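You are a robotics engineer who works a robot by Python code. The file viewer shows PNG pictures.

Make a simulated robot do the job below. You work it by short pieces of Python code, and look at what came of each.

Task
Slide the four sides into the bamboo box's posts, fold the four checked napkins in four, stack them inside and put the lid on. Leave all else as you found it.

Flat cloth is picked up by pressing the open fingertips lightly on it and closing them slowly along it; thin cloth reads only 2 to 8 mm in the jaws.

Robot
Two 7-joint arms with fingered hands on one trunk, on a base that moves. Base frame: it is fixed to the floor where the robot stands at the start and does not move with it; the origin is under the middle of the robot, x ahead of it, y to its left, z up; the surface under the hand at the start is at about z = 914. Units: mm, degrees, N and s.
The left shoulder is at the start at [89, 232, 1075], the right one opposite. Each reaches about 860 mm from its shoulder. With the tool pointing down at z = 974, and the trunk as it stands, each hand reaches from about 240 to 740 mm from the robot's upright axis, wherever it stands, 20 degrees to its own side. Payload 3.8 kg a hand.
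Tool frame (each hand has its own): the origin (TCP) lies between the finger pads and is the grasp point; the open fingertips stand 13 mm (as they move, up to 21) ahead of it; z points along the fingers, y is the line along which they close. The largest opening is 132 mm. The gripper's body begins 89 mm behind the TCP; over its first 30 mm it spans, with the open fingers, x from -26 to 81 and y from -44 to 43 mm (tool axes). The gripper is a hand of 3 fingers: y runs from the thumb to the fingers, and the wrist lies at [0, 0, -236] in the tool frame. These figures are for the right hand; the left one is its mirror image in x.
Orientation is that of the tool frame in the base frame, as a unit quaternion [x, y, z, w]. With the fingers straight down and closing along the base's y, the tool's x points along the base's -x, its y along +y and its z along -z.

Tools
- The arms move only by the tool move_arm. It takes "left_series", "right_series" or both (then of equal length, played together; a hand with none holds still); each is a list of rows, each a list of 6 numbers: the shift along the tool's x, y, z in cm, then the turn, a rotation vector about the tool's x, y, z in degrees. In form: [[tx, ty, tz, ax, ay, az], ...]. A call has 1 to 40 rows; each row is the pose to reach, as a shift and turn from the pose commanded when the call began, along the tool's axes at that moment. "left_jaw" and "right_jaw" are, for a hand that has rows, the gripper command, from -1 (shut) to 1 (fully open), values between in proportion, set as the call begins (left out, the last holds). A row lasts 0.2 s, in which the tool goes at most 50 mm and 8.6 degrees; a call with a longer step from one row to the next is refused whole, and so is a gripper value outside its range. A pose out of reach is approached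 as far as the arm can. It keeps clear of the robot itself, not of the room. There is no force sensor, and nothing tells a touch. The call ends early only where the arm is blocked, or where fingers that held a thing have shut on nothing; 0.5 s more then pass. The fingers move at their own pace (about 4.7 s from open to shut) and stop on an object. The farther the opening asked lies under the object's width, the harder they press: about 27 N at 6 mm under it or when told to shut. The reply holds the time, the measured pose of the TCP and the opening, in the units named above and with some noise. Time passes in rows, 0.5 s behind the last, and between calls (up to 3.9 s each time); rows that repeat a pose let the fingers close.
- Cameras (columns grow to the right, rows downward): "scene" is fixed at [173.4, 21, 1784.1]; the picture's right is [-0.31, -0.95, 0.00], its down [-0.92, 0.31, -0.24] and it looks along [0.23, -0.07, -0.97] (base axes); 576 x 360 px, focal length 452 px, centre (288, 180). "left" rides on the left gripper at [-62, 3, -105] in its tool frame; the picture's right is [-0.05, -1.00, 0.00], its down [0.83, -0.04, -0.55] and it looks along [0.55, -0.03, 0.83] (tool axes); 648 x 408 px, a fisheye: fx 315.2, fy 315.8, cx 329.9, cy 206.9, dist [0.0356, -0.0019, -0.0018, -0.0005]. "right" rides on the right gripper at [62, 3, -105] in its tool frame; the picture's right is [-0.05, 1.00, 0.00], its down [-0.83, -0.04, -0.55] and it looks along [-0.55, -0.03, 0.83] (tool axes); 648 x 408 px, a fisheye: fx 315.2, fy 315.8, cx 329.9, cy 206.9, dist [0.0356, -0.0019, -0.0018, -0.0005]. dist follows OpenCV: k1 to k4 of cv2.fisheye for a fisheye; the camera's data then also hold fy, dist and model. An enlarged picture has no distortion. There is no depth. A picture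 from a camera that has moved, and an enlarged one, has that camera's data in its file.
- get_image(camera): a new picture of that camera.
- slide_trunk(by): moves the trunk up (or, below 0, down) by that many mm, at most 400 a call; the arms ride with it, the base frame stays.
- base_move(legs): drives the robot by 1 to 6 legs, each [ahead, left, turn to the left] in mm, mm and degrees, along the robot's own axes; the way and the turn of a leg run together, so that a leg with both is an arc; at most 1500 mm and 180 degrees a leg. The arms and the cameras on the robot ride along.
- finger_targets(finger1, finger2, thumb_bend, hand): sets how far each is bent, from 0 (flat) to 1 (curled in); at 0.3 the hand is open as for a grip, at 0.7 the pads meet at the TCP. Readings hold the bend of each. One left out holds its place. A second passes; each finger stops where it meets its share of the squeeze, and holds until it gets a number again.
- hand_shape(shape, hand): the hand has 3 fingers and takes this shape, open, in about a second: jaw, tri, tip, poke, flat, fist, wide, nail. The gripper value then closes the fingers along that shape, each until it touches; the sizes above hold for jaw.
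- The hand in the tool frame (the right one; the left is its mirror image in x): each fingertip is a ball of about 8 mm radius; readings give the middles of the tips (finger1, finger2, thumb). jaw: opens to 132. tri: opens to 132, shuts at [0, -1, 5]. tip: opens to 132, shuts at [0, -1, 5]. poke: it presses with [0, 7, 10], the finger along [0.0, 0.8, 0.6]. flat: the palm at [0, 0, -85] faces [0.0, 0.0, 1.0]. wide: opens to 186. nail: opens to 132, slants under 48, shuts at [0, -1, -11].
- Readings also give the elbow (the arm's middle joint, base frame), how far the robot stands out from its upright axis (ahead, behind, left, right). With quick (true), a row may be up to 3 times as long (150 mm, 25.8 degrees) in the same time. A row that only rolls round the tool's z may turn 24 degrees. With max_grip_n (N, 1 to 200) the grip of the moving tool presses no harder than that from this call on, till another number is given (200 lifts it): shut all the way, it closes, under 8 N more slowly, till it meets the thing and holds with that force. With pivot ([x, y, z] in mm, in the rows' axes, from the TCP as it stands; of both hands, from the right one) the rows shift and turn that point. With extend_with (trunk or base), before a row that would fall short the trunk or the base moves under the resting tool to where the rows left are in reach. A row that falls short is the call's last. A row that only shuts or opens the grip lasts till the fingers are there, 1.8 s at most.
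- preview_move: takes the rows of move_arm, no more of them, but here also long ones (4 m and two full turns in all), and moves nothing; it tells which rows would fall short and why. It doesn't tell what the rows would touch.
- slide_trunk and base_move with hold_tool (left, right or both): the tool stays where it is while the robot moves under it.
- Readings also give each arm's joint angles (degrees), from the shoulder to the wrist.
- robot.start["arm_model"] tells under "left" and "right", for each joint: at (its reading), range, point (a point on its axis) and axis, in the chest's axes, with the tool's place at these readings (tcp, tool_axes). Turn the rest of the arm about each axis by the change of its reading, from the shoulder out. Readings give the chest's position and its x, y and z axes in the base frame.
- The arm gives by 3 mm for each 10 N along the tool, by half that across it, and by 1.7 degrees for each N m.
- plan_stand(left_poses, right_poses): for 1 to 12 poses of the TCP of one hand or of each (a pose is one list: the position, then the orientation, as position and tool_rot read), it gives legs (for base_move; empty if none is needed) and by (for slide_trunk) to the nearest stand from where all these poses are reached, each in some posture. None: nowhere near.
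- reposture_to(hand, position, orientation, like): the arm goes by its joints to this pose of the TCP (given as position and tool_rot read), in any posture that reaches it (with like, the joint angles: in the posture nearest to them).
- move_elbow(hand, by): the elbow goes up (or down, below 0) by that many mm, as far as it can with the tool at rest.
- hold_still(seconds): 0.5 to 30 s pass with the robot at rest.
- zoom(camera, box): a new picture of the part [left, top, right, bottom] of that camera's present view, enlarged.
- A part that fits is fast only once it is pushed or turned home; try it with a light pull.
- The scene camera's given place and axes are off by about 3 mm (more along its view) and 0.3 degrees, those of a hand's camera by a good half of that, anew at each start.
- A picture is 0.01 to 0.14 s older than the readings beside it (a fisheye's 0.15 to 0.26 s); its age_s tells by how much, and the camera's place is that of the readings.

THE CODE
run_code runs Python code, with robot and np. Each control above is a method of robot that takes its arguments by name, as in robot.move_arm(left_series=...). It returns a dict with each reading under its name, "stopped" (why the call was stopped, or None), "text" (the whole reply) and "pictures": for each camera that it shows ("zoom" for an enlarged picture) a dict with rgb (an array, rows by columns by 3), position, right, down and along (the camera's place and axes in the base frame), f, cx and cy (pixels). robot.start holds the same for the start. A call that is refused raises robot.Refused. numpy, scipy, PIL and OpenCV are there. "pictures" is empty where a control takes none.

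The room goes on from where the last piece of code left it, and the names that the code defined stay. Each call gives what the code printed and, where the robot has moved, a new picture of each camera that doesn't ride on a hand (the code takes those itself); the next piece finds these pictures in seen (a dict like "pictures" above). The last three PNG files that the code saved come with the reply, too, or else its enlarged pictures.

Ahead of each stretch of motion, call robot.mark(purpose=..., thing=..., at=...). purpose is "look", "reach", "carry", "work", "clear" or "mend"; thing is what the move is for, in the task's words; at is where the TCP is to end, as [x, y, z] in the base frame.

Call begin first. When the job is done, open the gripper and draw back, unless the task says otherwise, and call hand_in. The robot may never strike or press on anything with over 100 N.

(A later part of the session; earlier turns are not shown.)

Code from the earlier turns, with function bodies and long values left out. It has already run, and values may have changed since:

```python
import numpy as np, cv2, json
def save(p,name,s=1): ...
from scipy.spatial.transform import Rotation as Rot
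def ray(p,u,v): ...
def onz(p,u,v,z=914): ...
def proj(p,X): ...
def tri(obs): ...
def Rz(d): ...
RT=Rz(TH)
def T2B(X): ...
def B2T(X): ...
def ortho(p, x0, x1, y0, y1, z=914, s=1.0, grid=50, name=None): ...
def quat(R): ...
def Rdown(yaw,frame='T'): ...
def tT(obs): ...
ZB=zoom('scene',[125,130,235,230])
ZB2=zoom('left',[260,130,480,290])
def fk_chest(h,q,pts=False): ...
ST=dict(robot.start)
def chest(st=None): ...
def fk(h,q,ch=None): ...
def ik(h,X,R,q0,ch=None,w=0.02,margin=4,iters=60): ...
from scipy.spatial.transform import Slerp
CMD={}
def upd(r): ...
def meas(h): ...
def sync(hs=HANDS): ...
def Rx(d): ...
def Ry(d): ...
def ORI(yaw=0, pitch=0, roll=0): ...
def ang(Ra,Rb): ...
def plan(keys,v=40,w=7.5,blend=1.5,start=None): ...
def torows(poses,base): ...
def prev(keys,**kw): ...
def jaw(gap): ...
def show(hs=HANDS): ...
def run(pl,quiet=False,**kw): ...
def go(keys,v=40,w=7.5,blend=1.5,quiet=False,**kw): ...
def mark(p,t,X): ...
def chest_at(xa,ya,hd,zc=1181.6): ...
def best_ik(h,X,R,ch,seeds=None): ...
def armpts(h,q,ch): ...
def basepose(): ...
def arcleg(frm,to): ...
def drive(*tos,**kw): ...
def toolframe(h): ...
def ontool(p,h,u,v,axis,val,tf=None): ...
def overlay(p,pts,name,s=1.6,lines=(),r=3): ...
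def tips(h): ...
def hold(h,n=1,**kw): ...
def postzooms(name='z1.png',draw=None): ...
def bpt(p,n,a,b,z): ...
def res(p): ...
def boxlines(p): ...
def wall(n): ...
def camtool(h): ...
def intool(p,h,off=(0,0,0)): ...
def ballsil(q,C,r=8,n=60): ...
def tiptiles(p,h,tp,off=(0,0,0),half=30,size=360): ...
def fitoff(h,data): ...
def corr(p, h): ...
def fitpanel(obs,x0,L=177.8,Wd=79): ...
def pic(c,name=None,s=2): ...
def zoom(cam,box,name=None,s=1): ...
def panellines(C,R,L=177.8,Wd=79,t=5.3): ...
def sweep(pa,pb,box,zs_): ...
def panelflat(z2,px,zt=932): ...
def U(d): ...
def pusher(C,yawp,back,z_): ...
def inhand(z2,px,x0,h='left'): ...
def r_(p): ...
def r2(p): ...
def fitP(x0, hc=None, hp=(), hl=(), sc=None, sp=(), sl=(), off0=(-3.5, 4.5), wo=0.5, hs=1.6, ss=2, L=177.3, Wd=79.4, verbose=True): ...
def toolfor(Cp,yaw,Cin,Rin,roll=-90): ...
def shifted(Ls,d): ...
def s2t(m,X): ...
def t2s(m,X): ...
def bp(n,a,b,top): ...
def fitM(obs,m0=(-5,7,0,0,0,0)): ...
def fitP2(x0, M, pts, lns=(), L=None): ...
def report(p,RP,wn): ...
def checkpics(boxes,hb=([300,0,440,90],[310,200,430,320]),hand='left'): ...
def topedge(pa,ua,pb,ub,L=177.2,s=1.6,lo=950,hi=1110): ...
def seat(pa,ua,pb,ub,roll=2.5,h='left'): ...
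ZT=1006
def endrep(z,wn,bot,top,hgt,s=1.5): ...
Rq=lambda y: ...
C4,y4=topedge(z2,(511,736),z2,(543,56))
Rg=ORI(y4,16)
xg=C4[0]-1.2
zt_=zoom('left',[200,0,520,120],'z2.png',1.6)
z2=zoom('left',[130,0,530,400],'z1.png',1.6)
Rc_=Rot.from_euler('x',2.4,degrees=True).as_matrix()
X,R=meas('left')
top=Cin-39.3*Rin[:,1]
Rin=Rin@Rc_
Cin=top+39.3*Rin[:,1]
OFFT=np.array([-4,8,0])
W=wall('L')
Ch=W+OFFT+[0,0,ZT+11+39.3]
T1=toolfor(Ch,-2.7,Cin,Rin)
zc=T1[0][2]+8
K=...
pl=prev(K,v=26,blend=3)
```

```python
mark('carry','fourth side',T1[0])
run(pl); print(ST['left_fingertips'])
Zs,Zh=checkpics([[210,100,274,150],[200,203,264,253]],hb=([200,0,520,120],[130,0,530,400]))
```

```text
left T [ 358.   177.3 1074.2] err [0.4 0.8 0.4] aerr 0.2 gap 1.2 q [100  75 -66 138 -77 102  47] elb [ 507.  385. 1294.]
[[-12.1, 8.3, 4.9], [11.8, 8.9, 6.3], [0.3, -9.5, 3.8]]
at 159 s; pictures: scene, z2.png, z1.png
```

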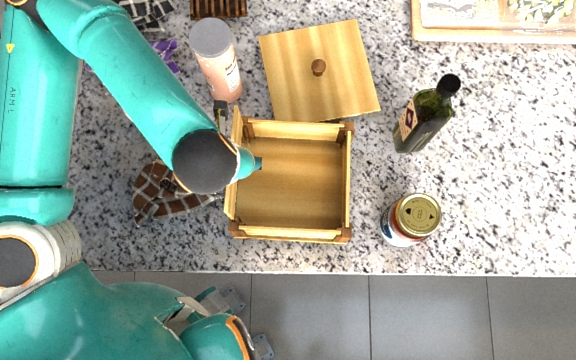

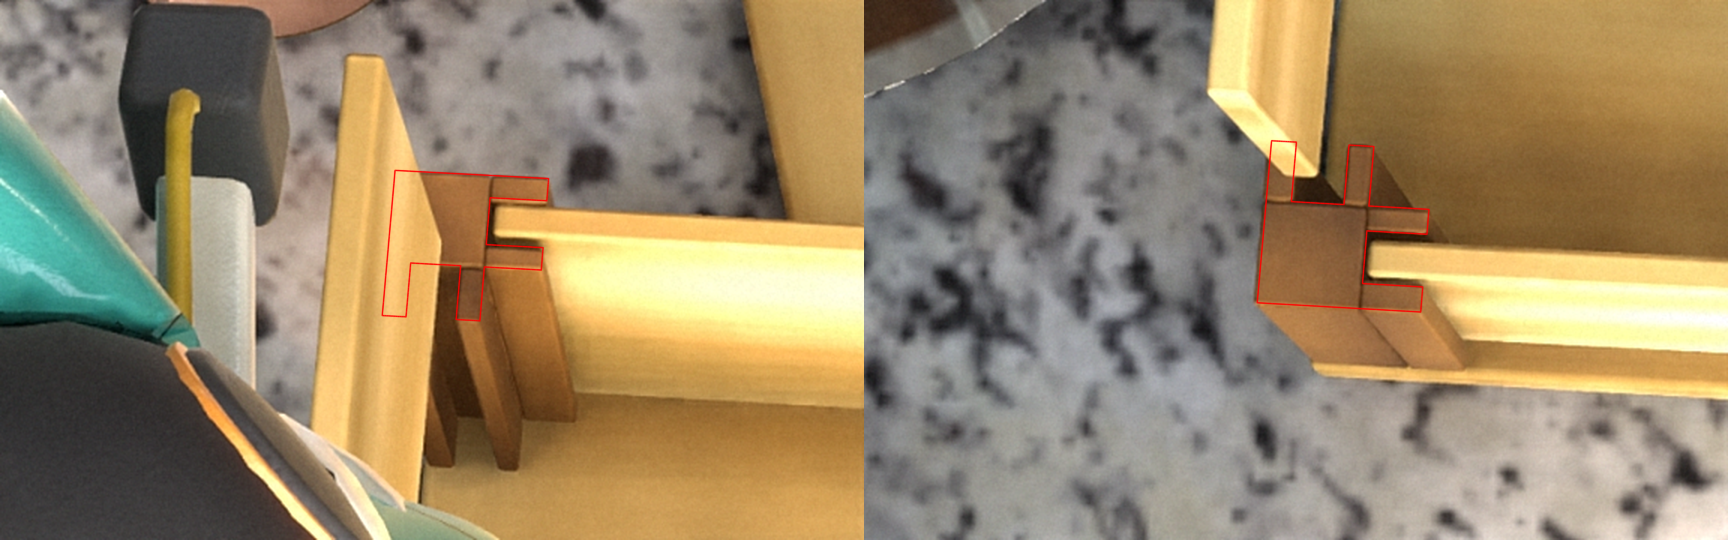

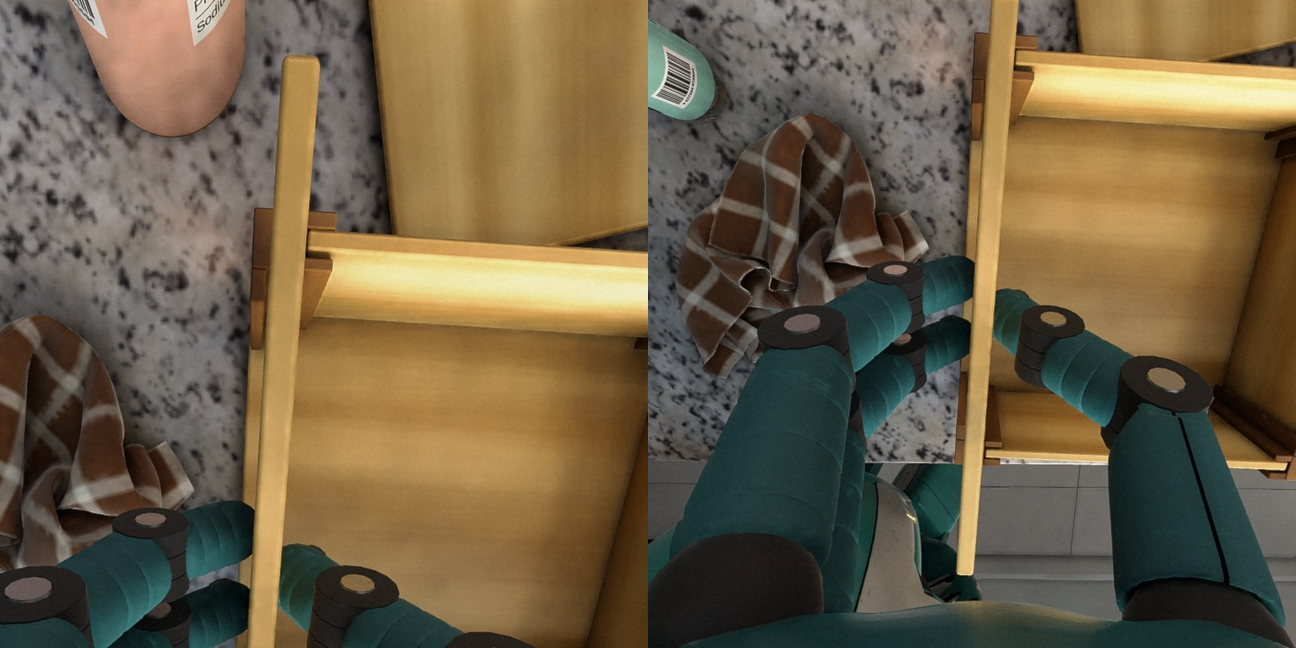

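```python
endrep(Zs[0],'L',(441,241),(381,56),11.4)
endrep(Zs[1],'L',(1319-864,178),(1245-864,93),11.4)
```

```text
bot along 90.0 across -2.1
top along 89.6 across -0.6
bot along -87.8 across -1.4
top along -87.7 across 0.1
at 159 s; pictures: none, as the robot has not moved
```

```python
X,R=CMD['left']
mark('work','fourth side',X+[-1,-2,-91])
X1=X-1.0*U(-2.7)-2.0*U(87.3); R1_=Rot.from_rotvec(np.radians(1.1)*U(-2.7)).as_matrix()@Rz(0.23)@R
go([dict(left=(X1+[0,0,-5],R1_),v=3),dict(left=(X1+[0,0,-21],R1_),v=3)],blend=1)
Zs,Zh=checkpics([[210,100,274,150],[200,203,264,253]],hb=([200,0,520,120],[130,0,530,400]))
```

```text
left T [ 357.2  175.2 1053.5] err [0.6 0.7 0.7] aerr 0.3 gap 1.2 q [ 98  74 -68 138 -80 101  48] elb [ 508.  377. 1283.]
at 161 s; pictures: scene, z2.png, z1.png
```

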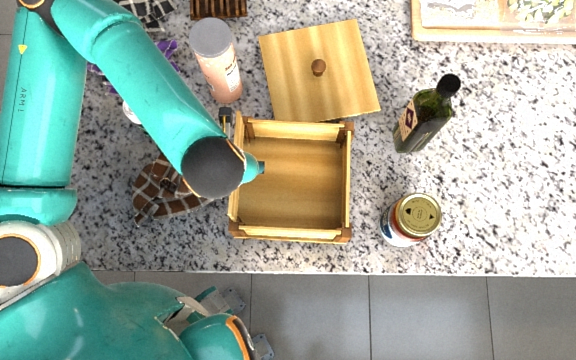

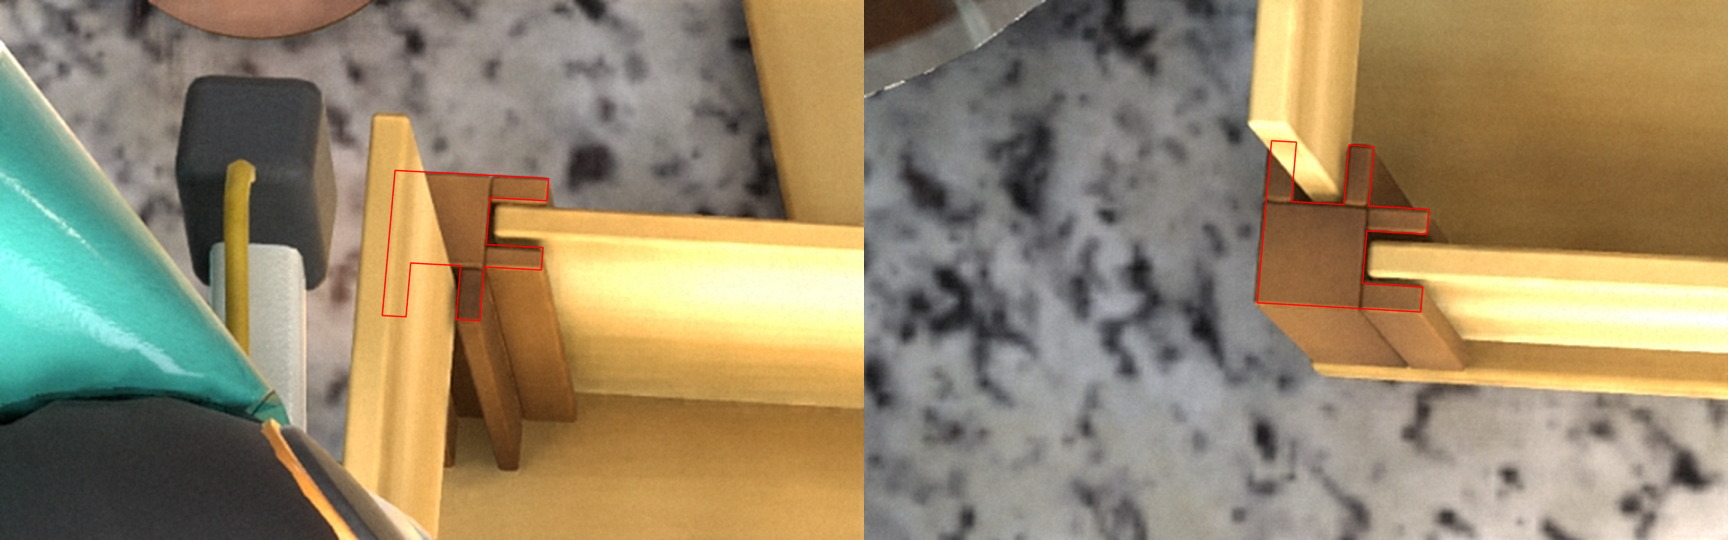

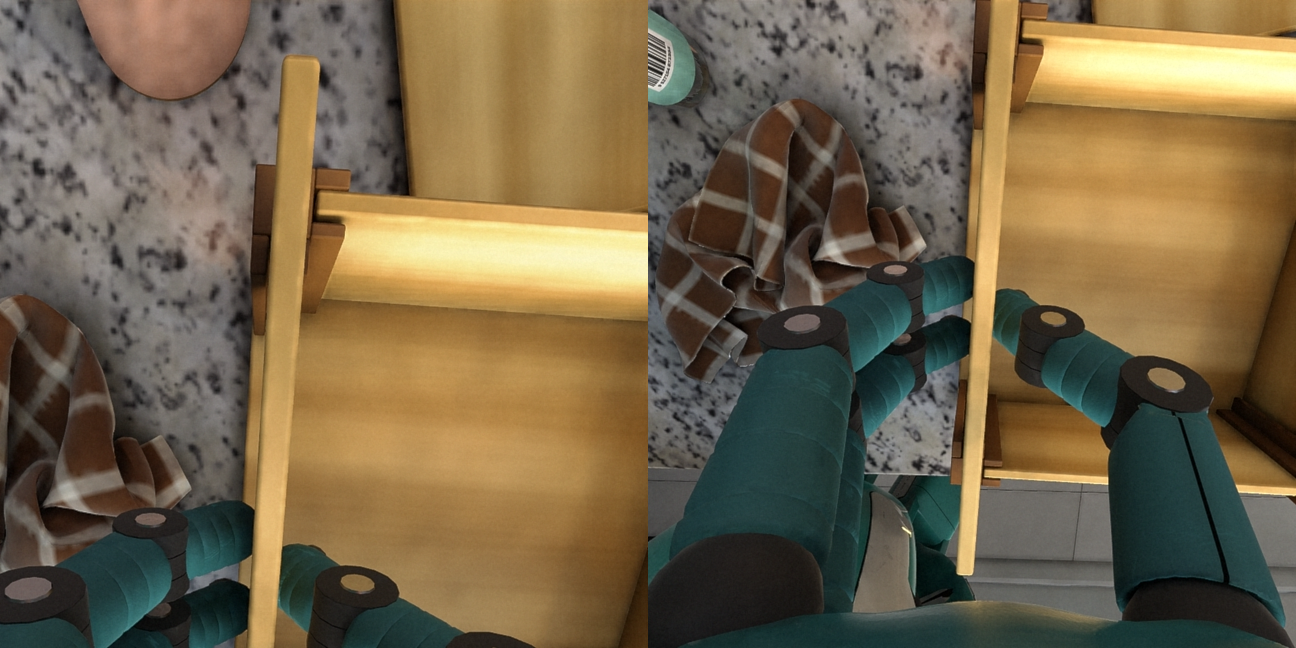

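```python
X,R=CMD['left']
go([dict(left=((X[0],X[1],988),None),v=11),dict(left=((X[0],X[1],981.4),None),v=3)],blend=1)
Zs,Zh=checkpics([[210,100,274,150],[200,203,264,253]],hb=([200,0,520,120],[130,0,530,400]))
BN1=zoom('left',[40,20,330,300],'z3.png',1.6)
```

```text
left T [356.9 174.7 983.4] err [0.3 0.2 2. ] aerr 0.4 gap 1.4 q [ 90  71 -74 140 -93  96  52] elb [ 514.  366. 1247.]
at 163 s; pictures: scene, z2.png, z1.png, z3.png
```

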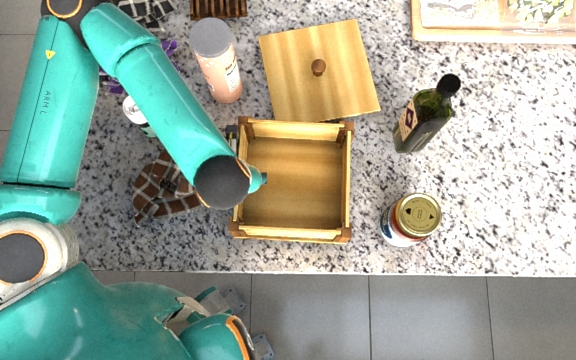

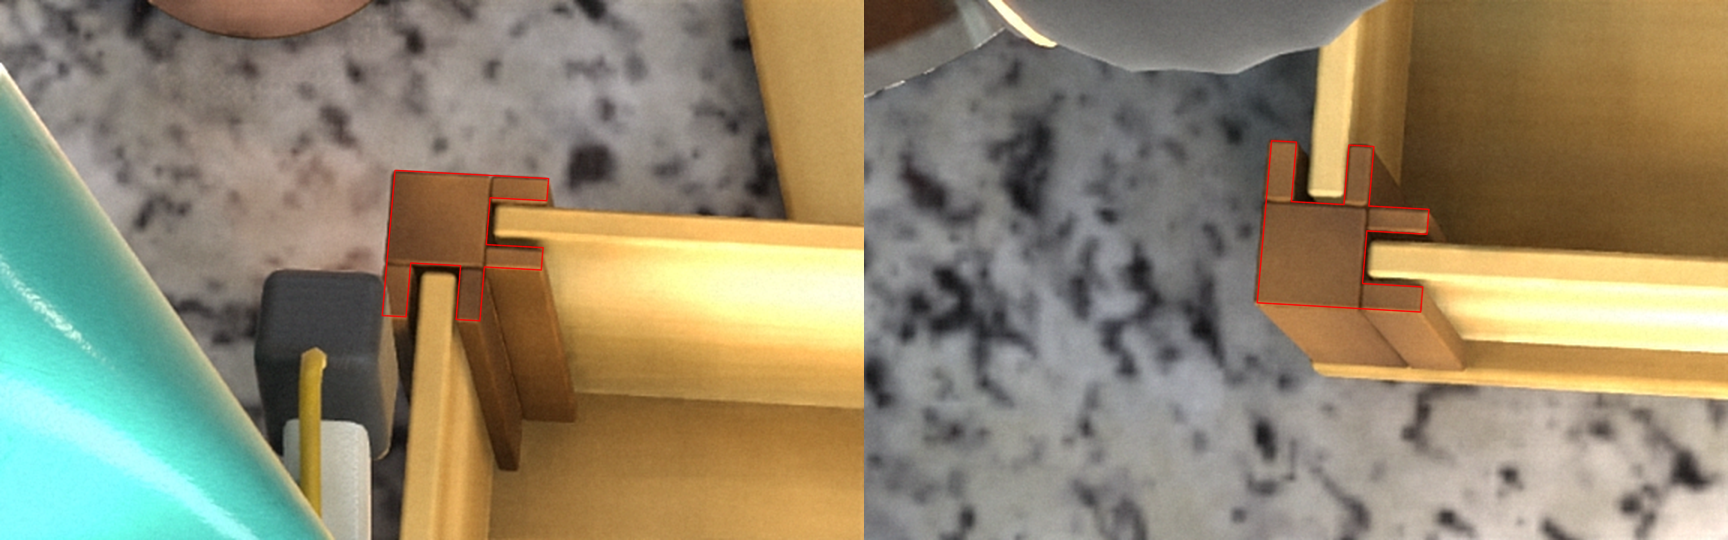

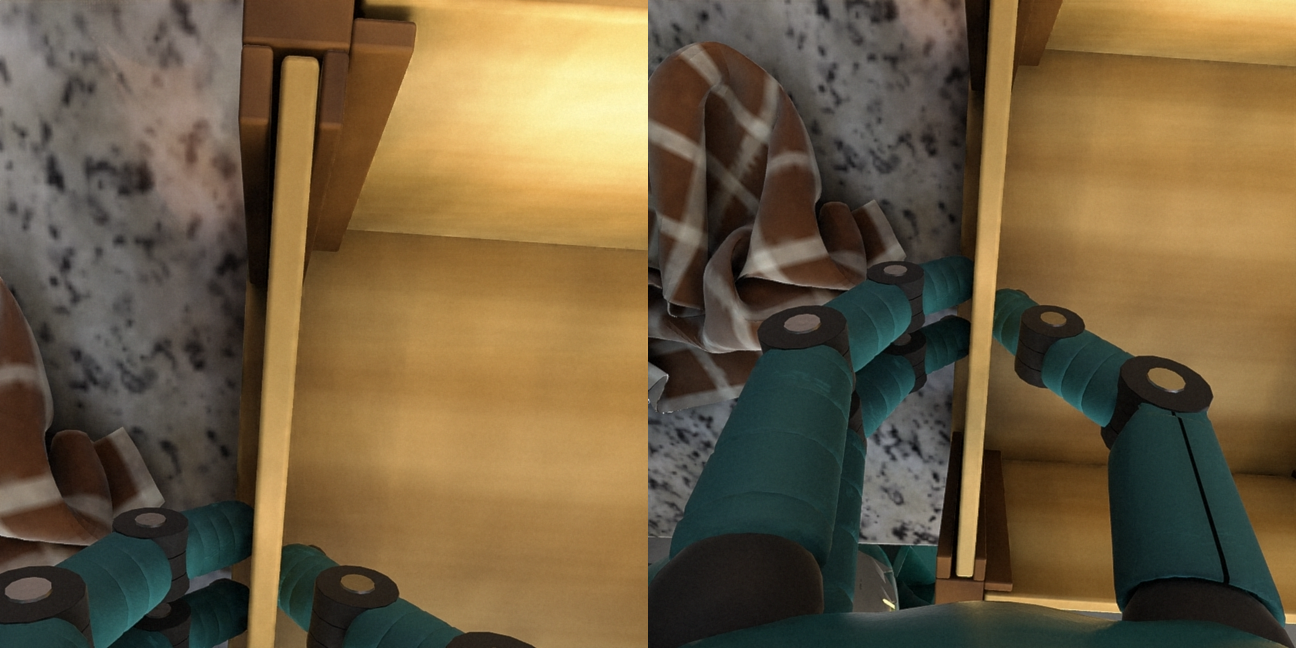

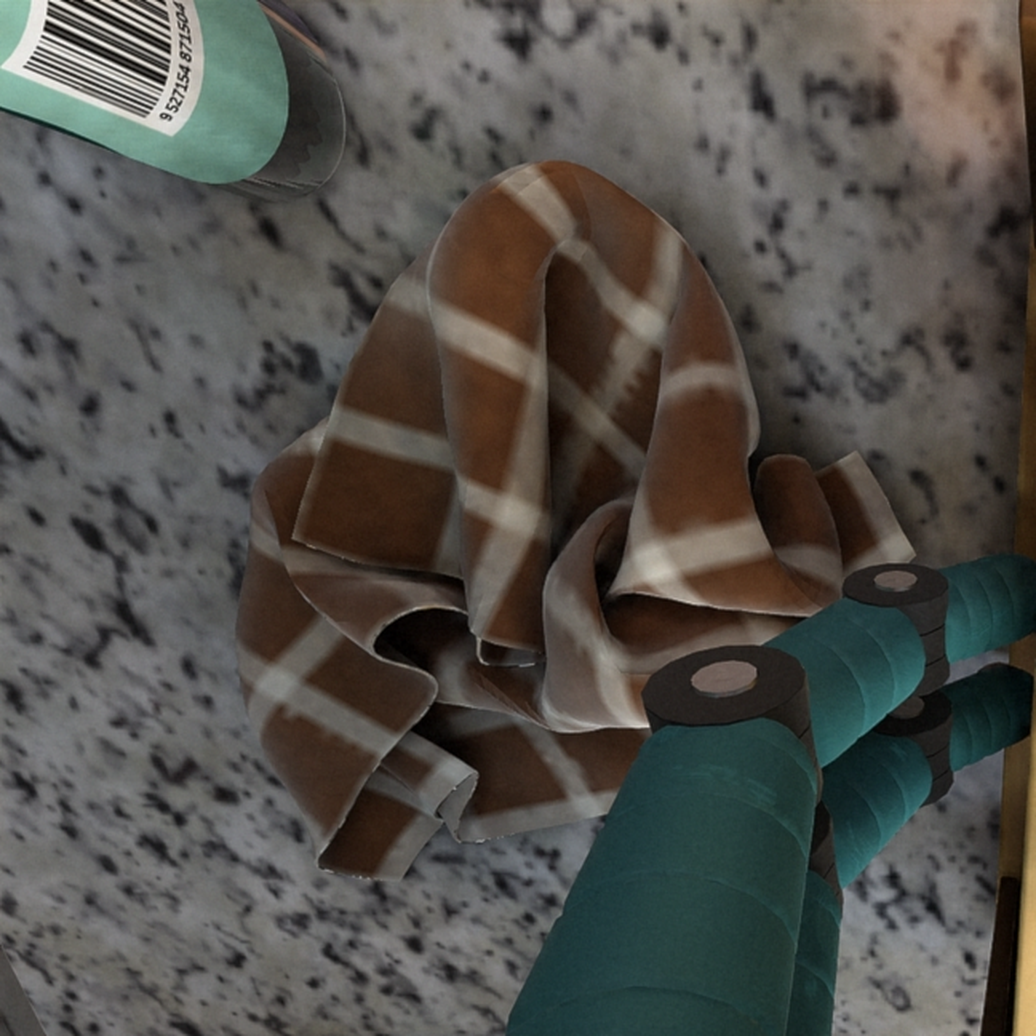

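```python
show()
```

```text
left T [356.9 174.7 983.4] err [0.3 0.2 2. ] aerr 0.4 gap 1.4 q [ 90  71 -74 140 -93  96  52] elb [ 514.  366. 1247.]
right T [-223.5 -150.  1253.1] err [ 0.2 -4.2 -1.4] aerr 0.4 gap 132.0 q [ 109  123  -54  122  117 -110  -41] elb [-470.   20. 1300.]
at 163 s; pictures: none, as the robot has not moved
```

```python
S=pic('scene','s.png',2)
Z=zoom('scene',[40,60,260,280],'z.png',1.5)
ortho(S,150,850,-250,560,z=916,s=1.3,name='o.png');
print(Z['rgb'].shape)
```

```text
(360, 576, 3)
at 163 s; pictures: s.png, z.png, o.png
```

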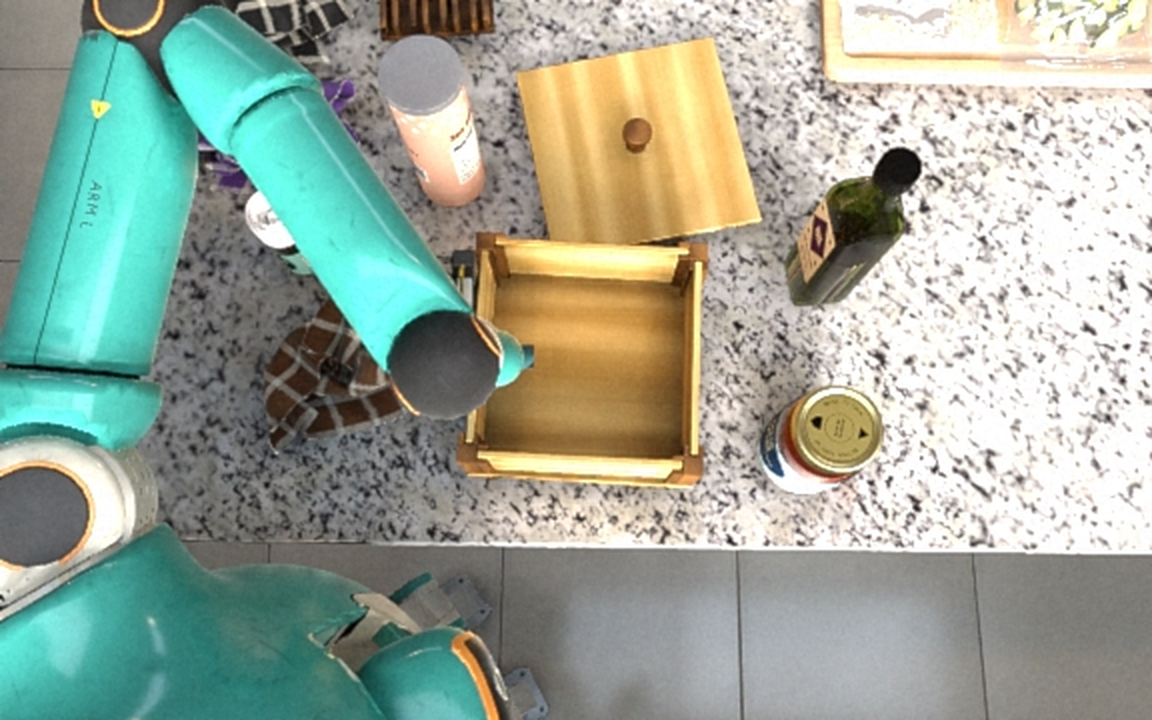

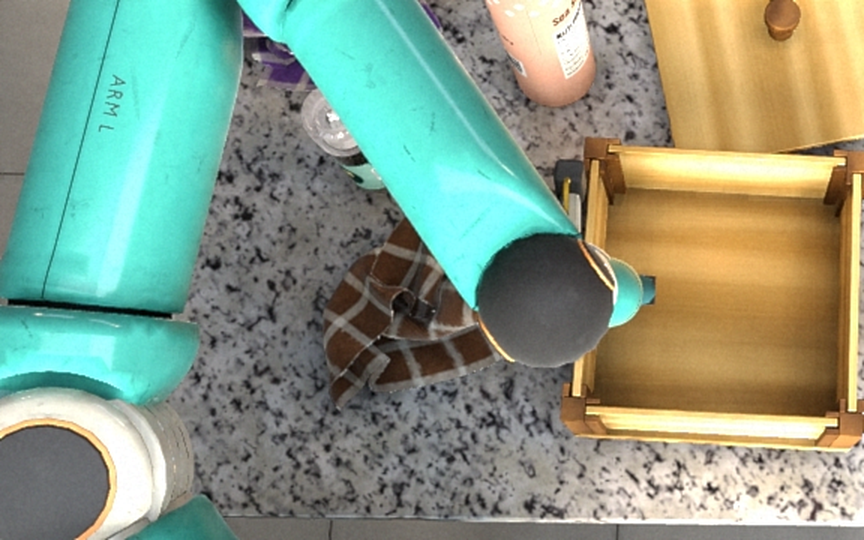

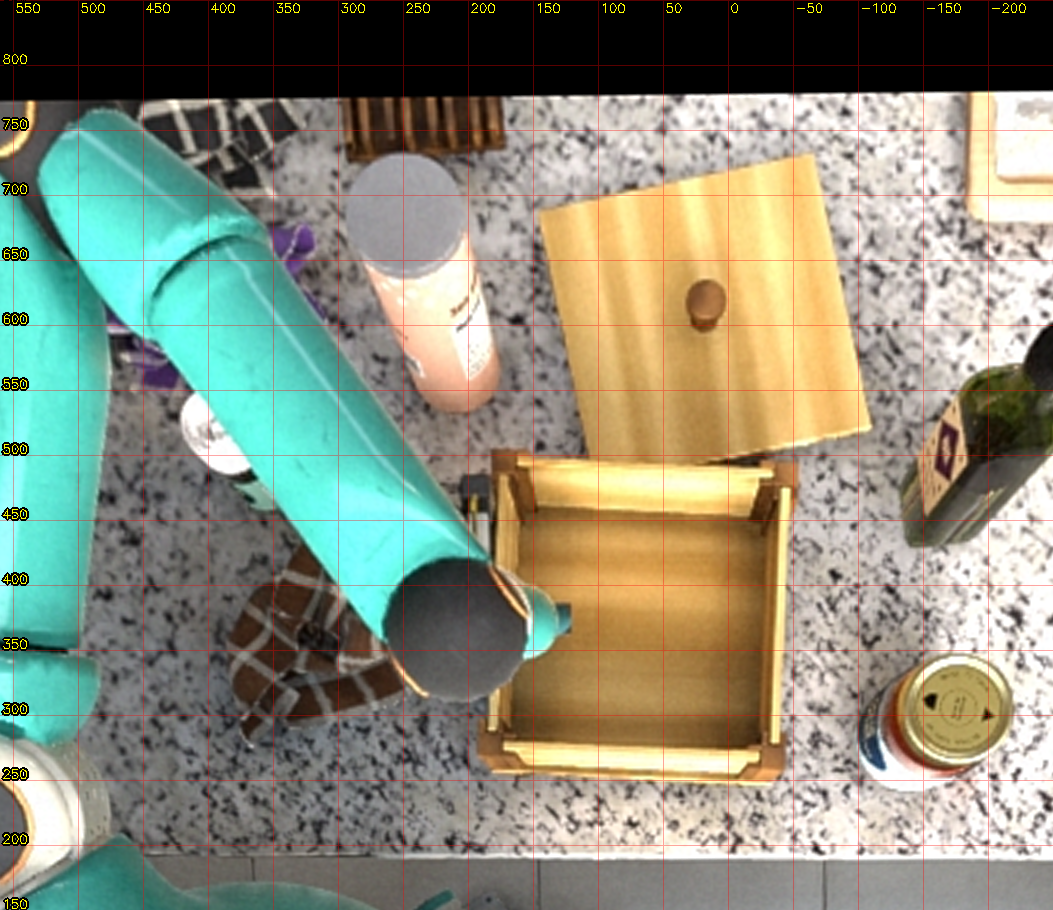

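```python
save(BN1,'a.png',1.6); save(ZB,'b.png',1.6); save(ZB2,'c.png',1.6)
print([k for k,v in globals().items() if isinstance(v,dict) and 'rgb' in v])
for p in (BN1,ZB,ZB2): print(B2T(p['position']).round(),p['f'],p['rgb'].shape)
```

```text
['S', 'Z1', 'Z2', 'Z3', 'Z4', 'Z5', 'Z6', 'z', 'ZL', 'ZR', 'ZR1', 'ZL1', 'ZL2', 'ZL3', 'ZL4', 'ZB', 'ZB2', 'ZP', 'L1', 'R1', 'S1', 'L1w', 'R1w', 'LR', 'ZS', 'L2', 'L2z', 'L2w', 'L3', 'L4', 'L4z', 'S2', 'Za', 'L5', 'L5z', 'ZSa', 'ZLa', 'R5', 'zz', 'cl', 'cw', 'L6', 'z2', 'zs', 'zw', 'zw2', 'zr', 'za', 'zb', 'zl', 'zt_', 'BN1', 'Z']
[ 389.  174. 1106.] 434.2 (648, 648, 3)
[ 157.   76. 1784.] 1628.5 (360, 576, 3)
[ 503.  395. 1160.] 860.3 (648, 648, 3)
at 163 s; pictures: a.png, b.png, c.png
```

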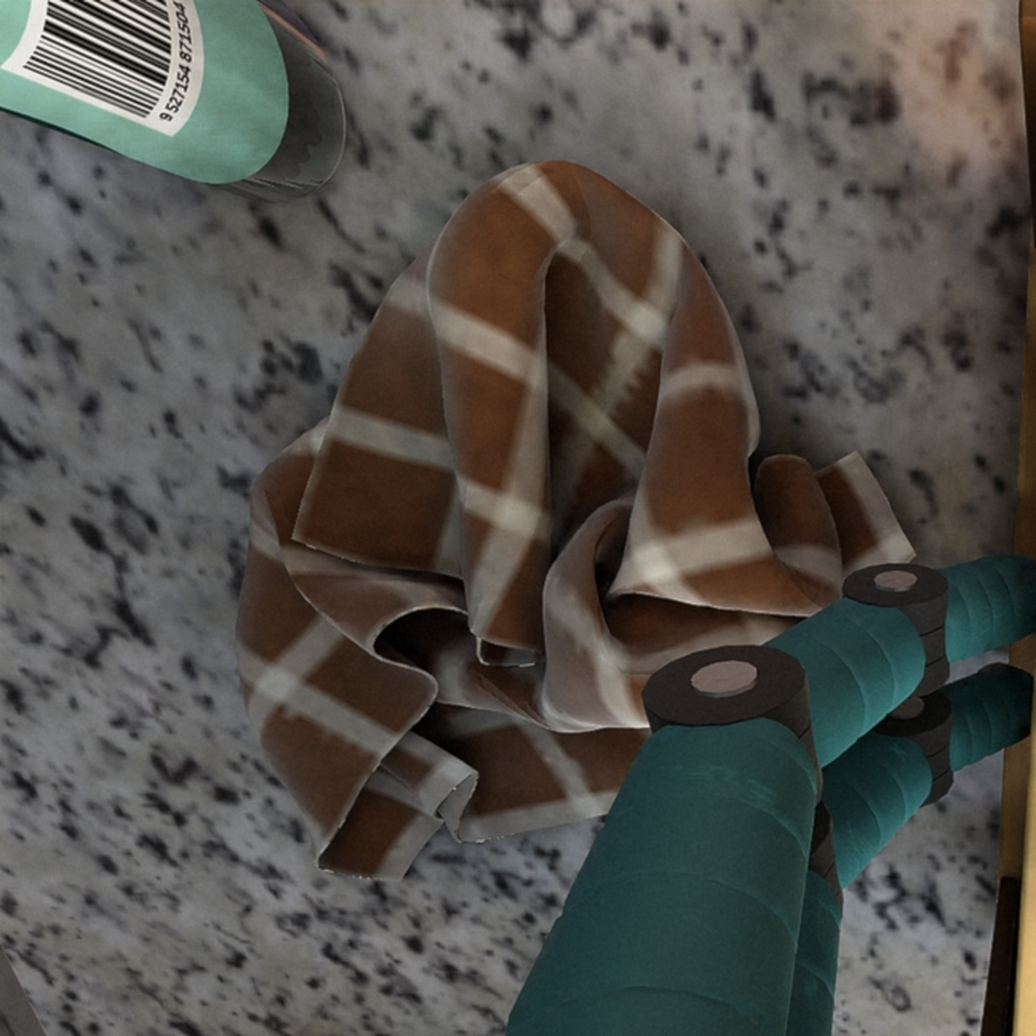

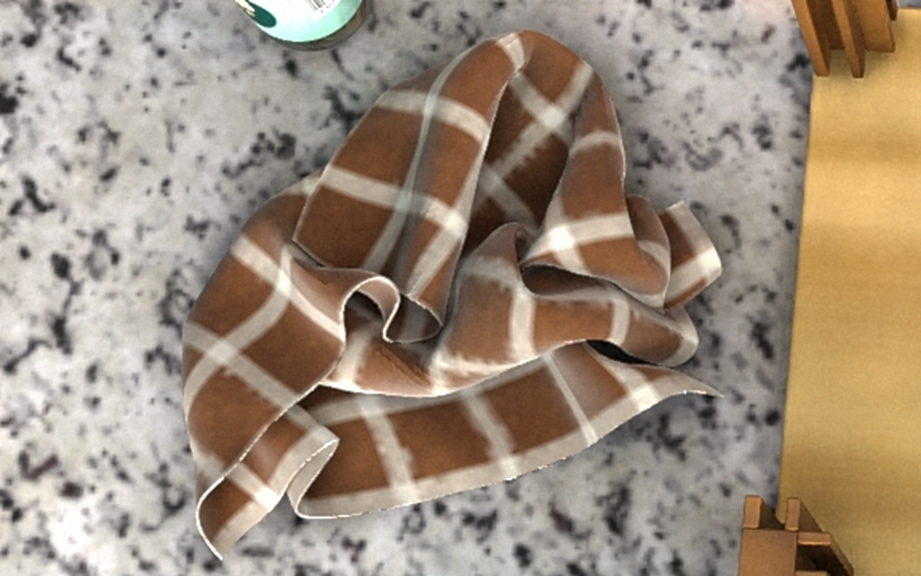

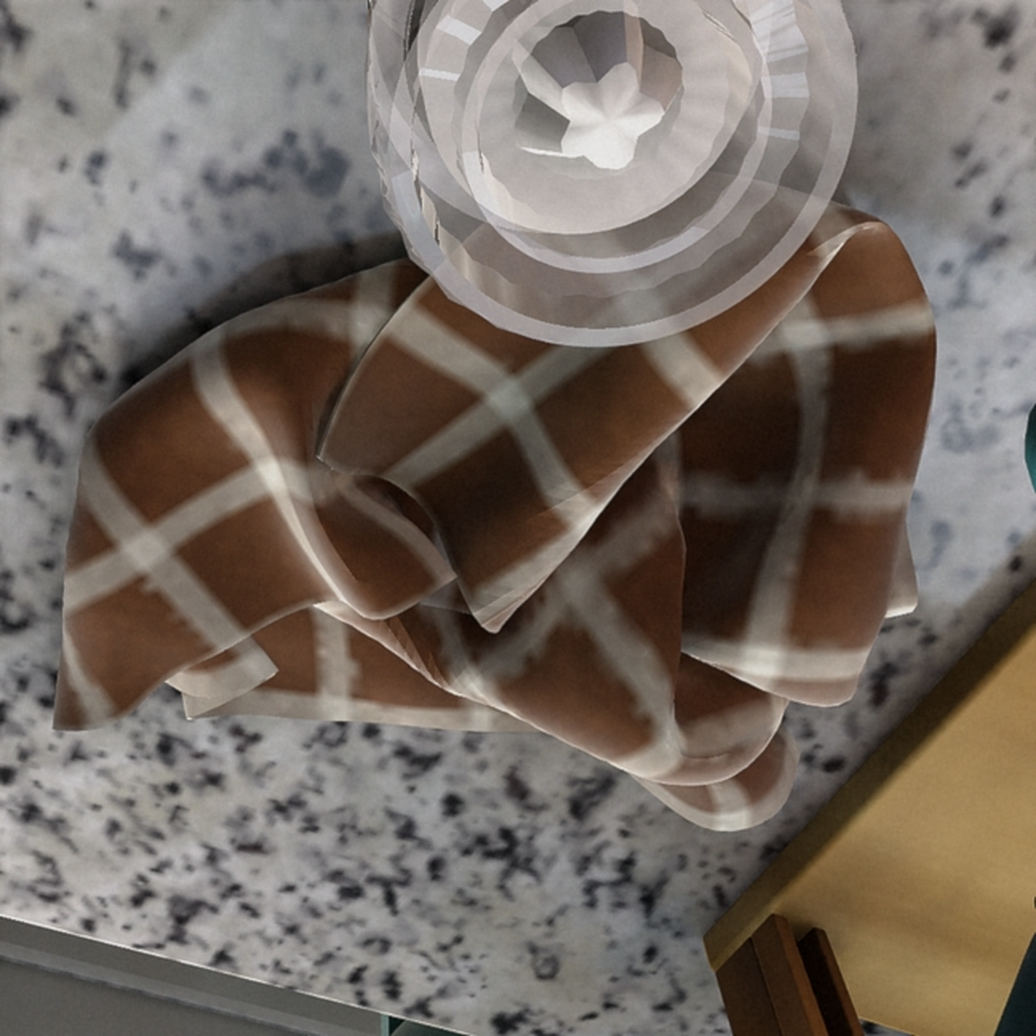

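```python
def OV(z,y):
    z=np.array(z,float); z/=np.linalg.norm(z); y=np.array(y,float); y-=z*(y@z); y/=np.linalg.norm(y)
    return np.stack([np.cross(y,z),y,z],1)
def HOLD(pitch,inw,h,sg=1):
    # closing along x; sg=+1: fingers on near side (cams outward), -1: fingers far (cams inward). inw: tool leans inward
    s=1 if h=='left' else -1
    return Ry(-pitch)@Rx(-s*inw)@ORI(90*sg)
def chain(h,poses,ch,q0=None,verbose=True):
    q=np.array(q0 if q0 is not None else ST[h+'_joint angles'],float); cur=None; out=[]
    for X,R in poses:
        X=np.array(X,float)
        if cur is None:
            for k in range(3): q,e=ik(h,T2B(X),RT@R,q,ch,margin=5)
            worst=e
        else:
            sl=Slerp([0,1],Rot.from_matrix([cur[1],R])); worst=0
            for t in np.linspace(0,1,7)[1:]:
                q,e=ik(h,T2B(cur[0]+(X-cur[0])*t),RT@sl(t).as_matrix(),q,ch,margin=5); worst=max(worst,e)
        cur=(X,R); out.append((q.copy(),worst))
        if verbose: print('  ',h,X.round(),q.round(),round(worst,1))
    return out
print(HOLD(45,0,'left').round(2), HOLD(0,20,'left').round(2))
for xa in (-100,-180,-240):
  for sg in (1,-1):
    ch=chest_at(xa,355,0); print('xa',xa,'sg',sg)
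    for h,y in (('left',490),('right',215)):
        q0=[100,60,-70,110,-80,95,0] if h=='left' else [100,60,-70,110,100,-95,0]
        o=chain(h,[((330,y,960),ORI(0,15)),((330,y,1000),HOLD(15,0,h,sg)),((270,y,1235),HOLD(50,15,h,sg)),((420,y,1075),HOLD(30,15,h,sg)),((235,y,935),HOLD(40,15,h,sg))],ch,q0)
```

```text
[[-0.  -0.7  0.7]
 [-1.   0.   0. ]
 [-0.  -0.7 -0.7]] [[-0.  -1.   0. ]
 [-0.9  0.  -0.3]
 [ 0.3 -0.  -0.9]]
xa -100 sg 1
   left [330. 490. 960.] [  89.   60.  -76.  122. -103.   81.   -6.] 0.0
   left [ 330.  490. 1000.] [ 89.  60. -68. 122. -99.  88.  81.] 0.1
   left [ 270.  490. 1235.] [ 87.  60. -17. 139. -96. 110.  82.] 14.2
   left [ 420.  490. 1075.] [  66.   50.  -28.  114. -115.   96.   58.] 5.0
   left [235. 490. 935.] [  25.   24.  -15.  139. -145.  110.   40.] 68.6
   right [330. 215. 960.] [ 89.  60. -76. 123.  77. -81.  -7.] 0.0
   right [ 330.  215. 1000.] [ 97.  63. -78. 122.  84. -81. -98.] 0.1
   right [ 270.  215. 1235.] [  86.   60.  -16.  139.   84. -110.  -99.] 14.5
   right [ 420.  215. 1075.] [  65.   50.  -27.  114.   65.  -96. -123.] 5.4
   right [235. 215. 935.] [  24.   24.  -13.  139.   36. -110. -142.] 69.1
xa -100 sg -1
   left [330. 490. 960.] [  89.   60.  -76.  122. -103.   81.   -6.] 0.0
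   left [ 330.  490. 1000.] [ 97.  62. -78. 122. -96.  81. -97.] 0.1
   left [ 270.  490. 1235.] [ 87.  60. -17. 139. -96. 110. -98.] 14.3
   left [ 420.  490. 1075.] [  66.   50.  -28.  114. -115.   96. -122.] 5.1
   left [235. 490. 935.] [  25.   24.  -15.  139. -145.  110. -140.] 68.6
   right [330. 215. 960.] [ 89.  60. -76. 123.  77. -81.  -7.] 0.0
   right [ 330.  215. 1000.] [ 88.  61. -68. 122.  81. -88.  81.] 0.1
   right [ 270.  215. 1235.] [  86.   60.  -16.  139.   84. -110.   81.] 14.5
   right [ 420.  215. 1075.] [ 65.  50. -27. 114.  65. -96.  57.] 5.3
   right [235. 215. 935.] [  24.   24.  -13.  139.   36. -110.   38.] 69.1
xa -180 sg 1
   left [330. 490. 960.] [  90.   54.  -76.  104. -102.   80.  -20.] 0.0
   left [ 330.  490. 1000.] [  89.   54.  -68.  104. -100.   86.   68.] 0.1
   left [ 270.  490. 1235.] [  99.   77.  -48.  132. -102.   79.   76.] 0.0
   left [ 420.  490. 1075.] [  88.   59.  -61.   95. -101.   70.   53.] 0.0
   left [235. 490. 935.] [  22.   18.  -13.  139. -159.  104.   31.] 7.7
   right [330. 215. 960.] [ 89.  55. -76. 104.  78. -79. -20.] 0.0
   right [ 330.  215. 1000.] [  96.   57.  -78.  104.   84.  -80. -111.] 0.1
   right [ 270.  215. 1235.] [ 108.   82.  -60.  133.   80.  -72. -103.] 0.0
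   right [ 420.  215. 1075.] [  95.   62.  -72.   96.   84.  -63. -126.] 0.0
   right [235. 215. 935.] [  20.    2.   -4.  139.   12. -109. -167.] 7.8
xa -180 sg -1
   left [330. 490. 960.] [  90.   54.  -76.  104. -102.   80.  -20.] 0.0
   left [ 330.  490. 1000.] [  96.   56.  -78.  104.  -96.   80. -111.] 0.1
   left [ 270.  490. 1235.] [ 109.   81.  -61.  133. -100.   73. -102.] 0.0
   left [ 420.  490. 1075.] [  95.   61.  -72.   96.  -96.   63. -126.] 0.0
   left [235. 490. 935.] [  22.   18.  -13.  139. -159.  104. -149.] 7.7
   right [330. 215. 960.] [ 89.  55. -76. 104.  78. -79. -20.] 0.0
   right [ 330.  215. 1000.] [ 89.  55. -68. 104.  80. -86.  68.] 0.1
   right [ 270.  215. 1235.] [ 99.  79. -48. 132.  79. -79.  75.] 0.0
   right [ 420.  215. 1075.] [ 88.  60. -61.  95.  80. -70.  53.] 0.0
   right [235. 215. 935.] [  19.   -6.   -1.  139.    7. -110.    5.] 7.7
xa -240 sg 1
   left [330. 490. 960.] [  91.   49.  -76.   88. -100.   78.  -30.] 0.0
   left [ 330.  490. 1000.] [  91.   49.  -69.   88. -100.   85.   58.] 0.1
   left [ 270.  490. 1235.] [  98.   73.  -52.  121. -105.   76.   69.] 0.0
   left [ 420.  490. 1075.] [ 91.  51. -62.  78. -99.  68.  43.] 0.1
   left [235. 490. 935.] [  67.   67.  -68.  131. -142.   63.   85.] 0.1
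   right [330. 215. 960.] [ 90.  49. -76.  88.  80. -78. -30.] 0.0
   right [ 330.  215. 1000.] [  96.   51.  -78.   88.   85.  -79. -121.] 0.1
   right [ 270.  215. 1235.] [ 106.   77.  -62.  122.   77.  -69. -110.] 0.0
   right [ 420.  215. 1075.] [  95.   54.  -71.   78.   87.  -63. -137.] 0.1
   right [235. 215. 935.] [ 75.  69. -78. 131.  37. -59. -90.] 0.1
xa -240 sg -1
   left [330. 490. 960.] [  91.   49.  -76.   88. -100.   78.  -30.] 0.0
   left [ 330.  490. 1000.] [  96.   50.  -78.   88.  -95.   79. -121.] 0.1
   left [ 270.  490. 1235.] [ 106.   76.  -63.  122. -103.   70. -110.] 0.0
   left [ 420.  490. 1075.] [  96.   53.  -71.   78.  -93.   63. -137.] 0.1
   left [235. 490. 935.] [  75.   68.  -79.  131. -143.   59.  -89.] 0.1
   right [330. 215. 960.] [ 90.  49. -76.  88.  80. -78. -30.] 0.0
   right [ 330.  215. 1000.] [ 91.  50. -69.  88.  80. -85.  58.] 0.1
   right [ 270.  215. 1235.] [ 98.  74. -52. 121.  75. -75.  68.] 0.0
   right [ 420.  215. 1075.] [ 90.  52. -62.  78.  81. -68.  42.] 0.1
   right [235. 215. 935.] [ 66.  68. -68. 131.  38. -62.  84.] 0.1
at 163 s; pictures: none, as the robot has not moved
```

```python
X,R=CMD['left']
mark('clear','fourth side of the box',X+[0,0,95])
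go([dict(left=(X+[0,0,2],R),n=3)],blend=0.5,left_jaw=jaw(20),quiet=True)
show(['left'])
if ST['left_finger_gap']>12:
    go([dict(left=(X+[0,0,40],R),v=20),dict(left=(X+[-5,15,90],ORI(-2.7,20)),v=35)],blend=1.5)
BN2=zoom('left',[0,0,648,408],'a.png',1.5)
pic('left','b.png',1.5);
```

```text
left T [356.8 174.7 983.4] err [ 0.2  0.2 -0. ] aerr 0.3 gap 20.0 q [ 90  71 -74 140 -93  96  52] elb [ 514.  366. 1247.]
left T [ 351.2  190.2 1072. ] err [-0.4  0.6  0.6] aerr 0.1 gap 20.0 q [102  74 -67 143 -79 103  53] elb [ 504.  381. 1300.]
at 166 s; pictures: scene, a.png, b.png
```

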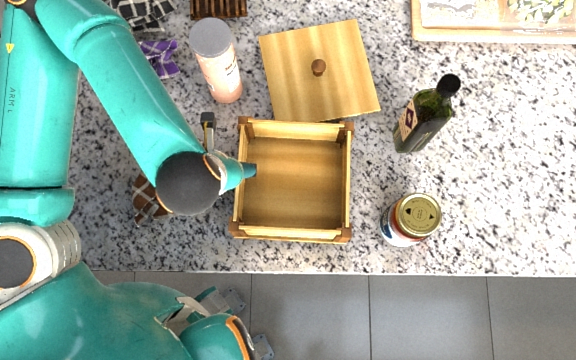

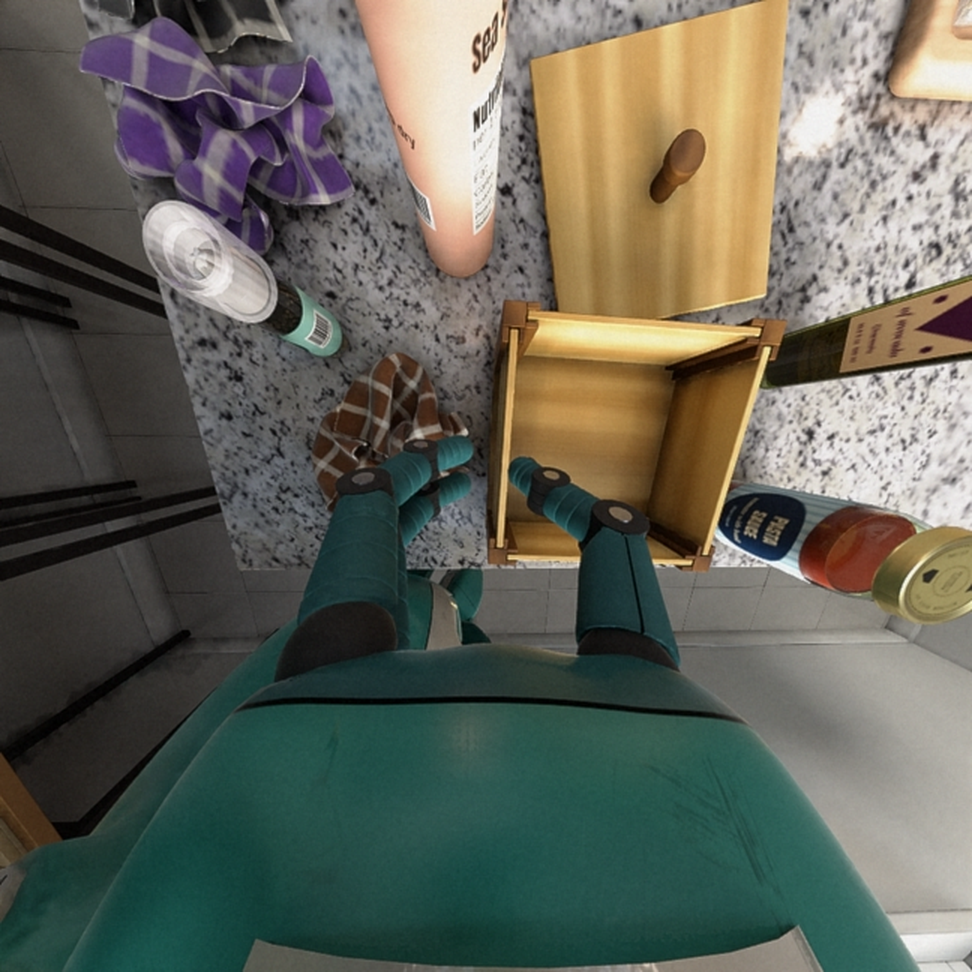

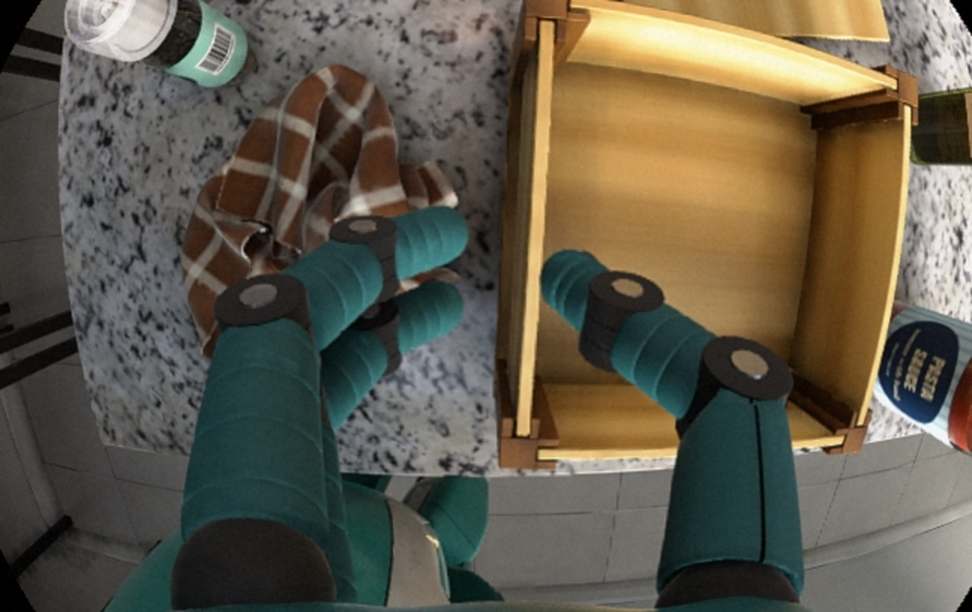

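```python
PN1=zoom('left',[0,0,130,110])
mark('reach','brown checked napkin',[82,560,1072])
drive((-230,355,0))
SB1=zoom('scene',[105,130,245,250],'a.png',2)
BN3=zoom('left',[0,0,648,408],'b.png',1.3)
save(PN1,'c.png',1.3)
```

```text
stopped None base [-232.1  350.3    1.5] chest [-122.7, 412.1, 1182.6] out [350.0, 280.0, 530.0, 620.0]
left T [  61.7  589.4 1071.5] err [0. 0. 0.] aerr 0.0 gap 20.0 q [102  74 -67 143 -79 103  53] elb [ -13.  822. 1300.]
right T [  28.6  -77.6 1252.8] err [0. 0. 0.] aerr 0.0 gap 132.0 q [ 109  123  -54  122  117 -110  -41] elb [-249. -189. 1300.]
at 169 s; pictures: scene, a.png, b.png, c.png
```

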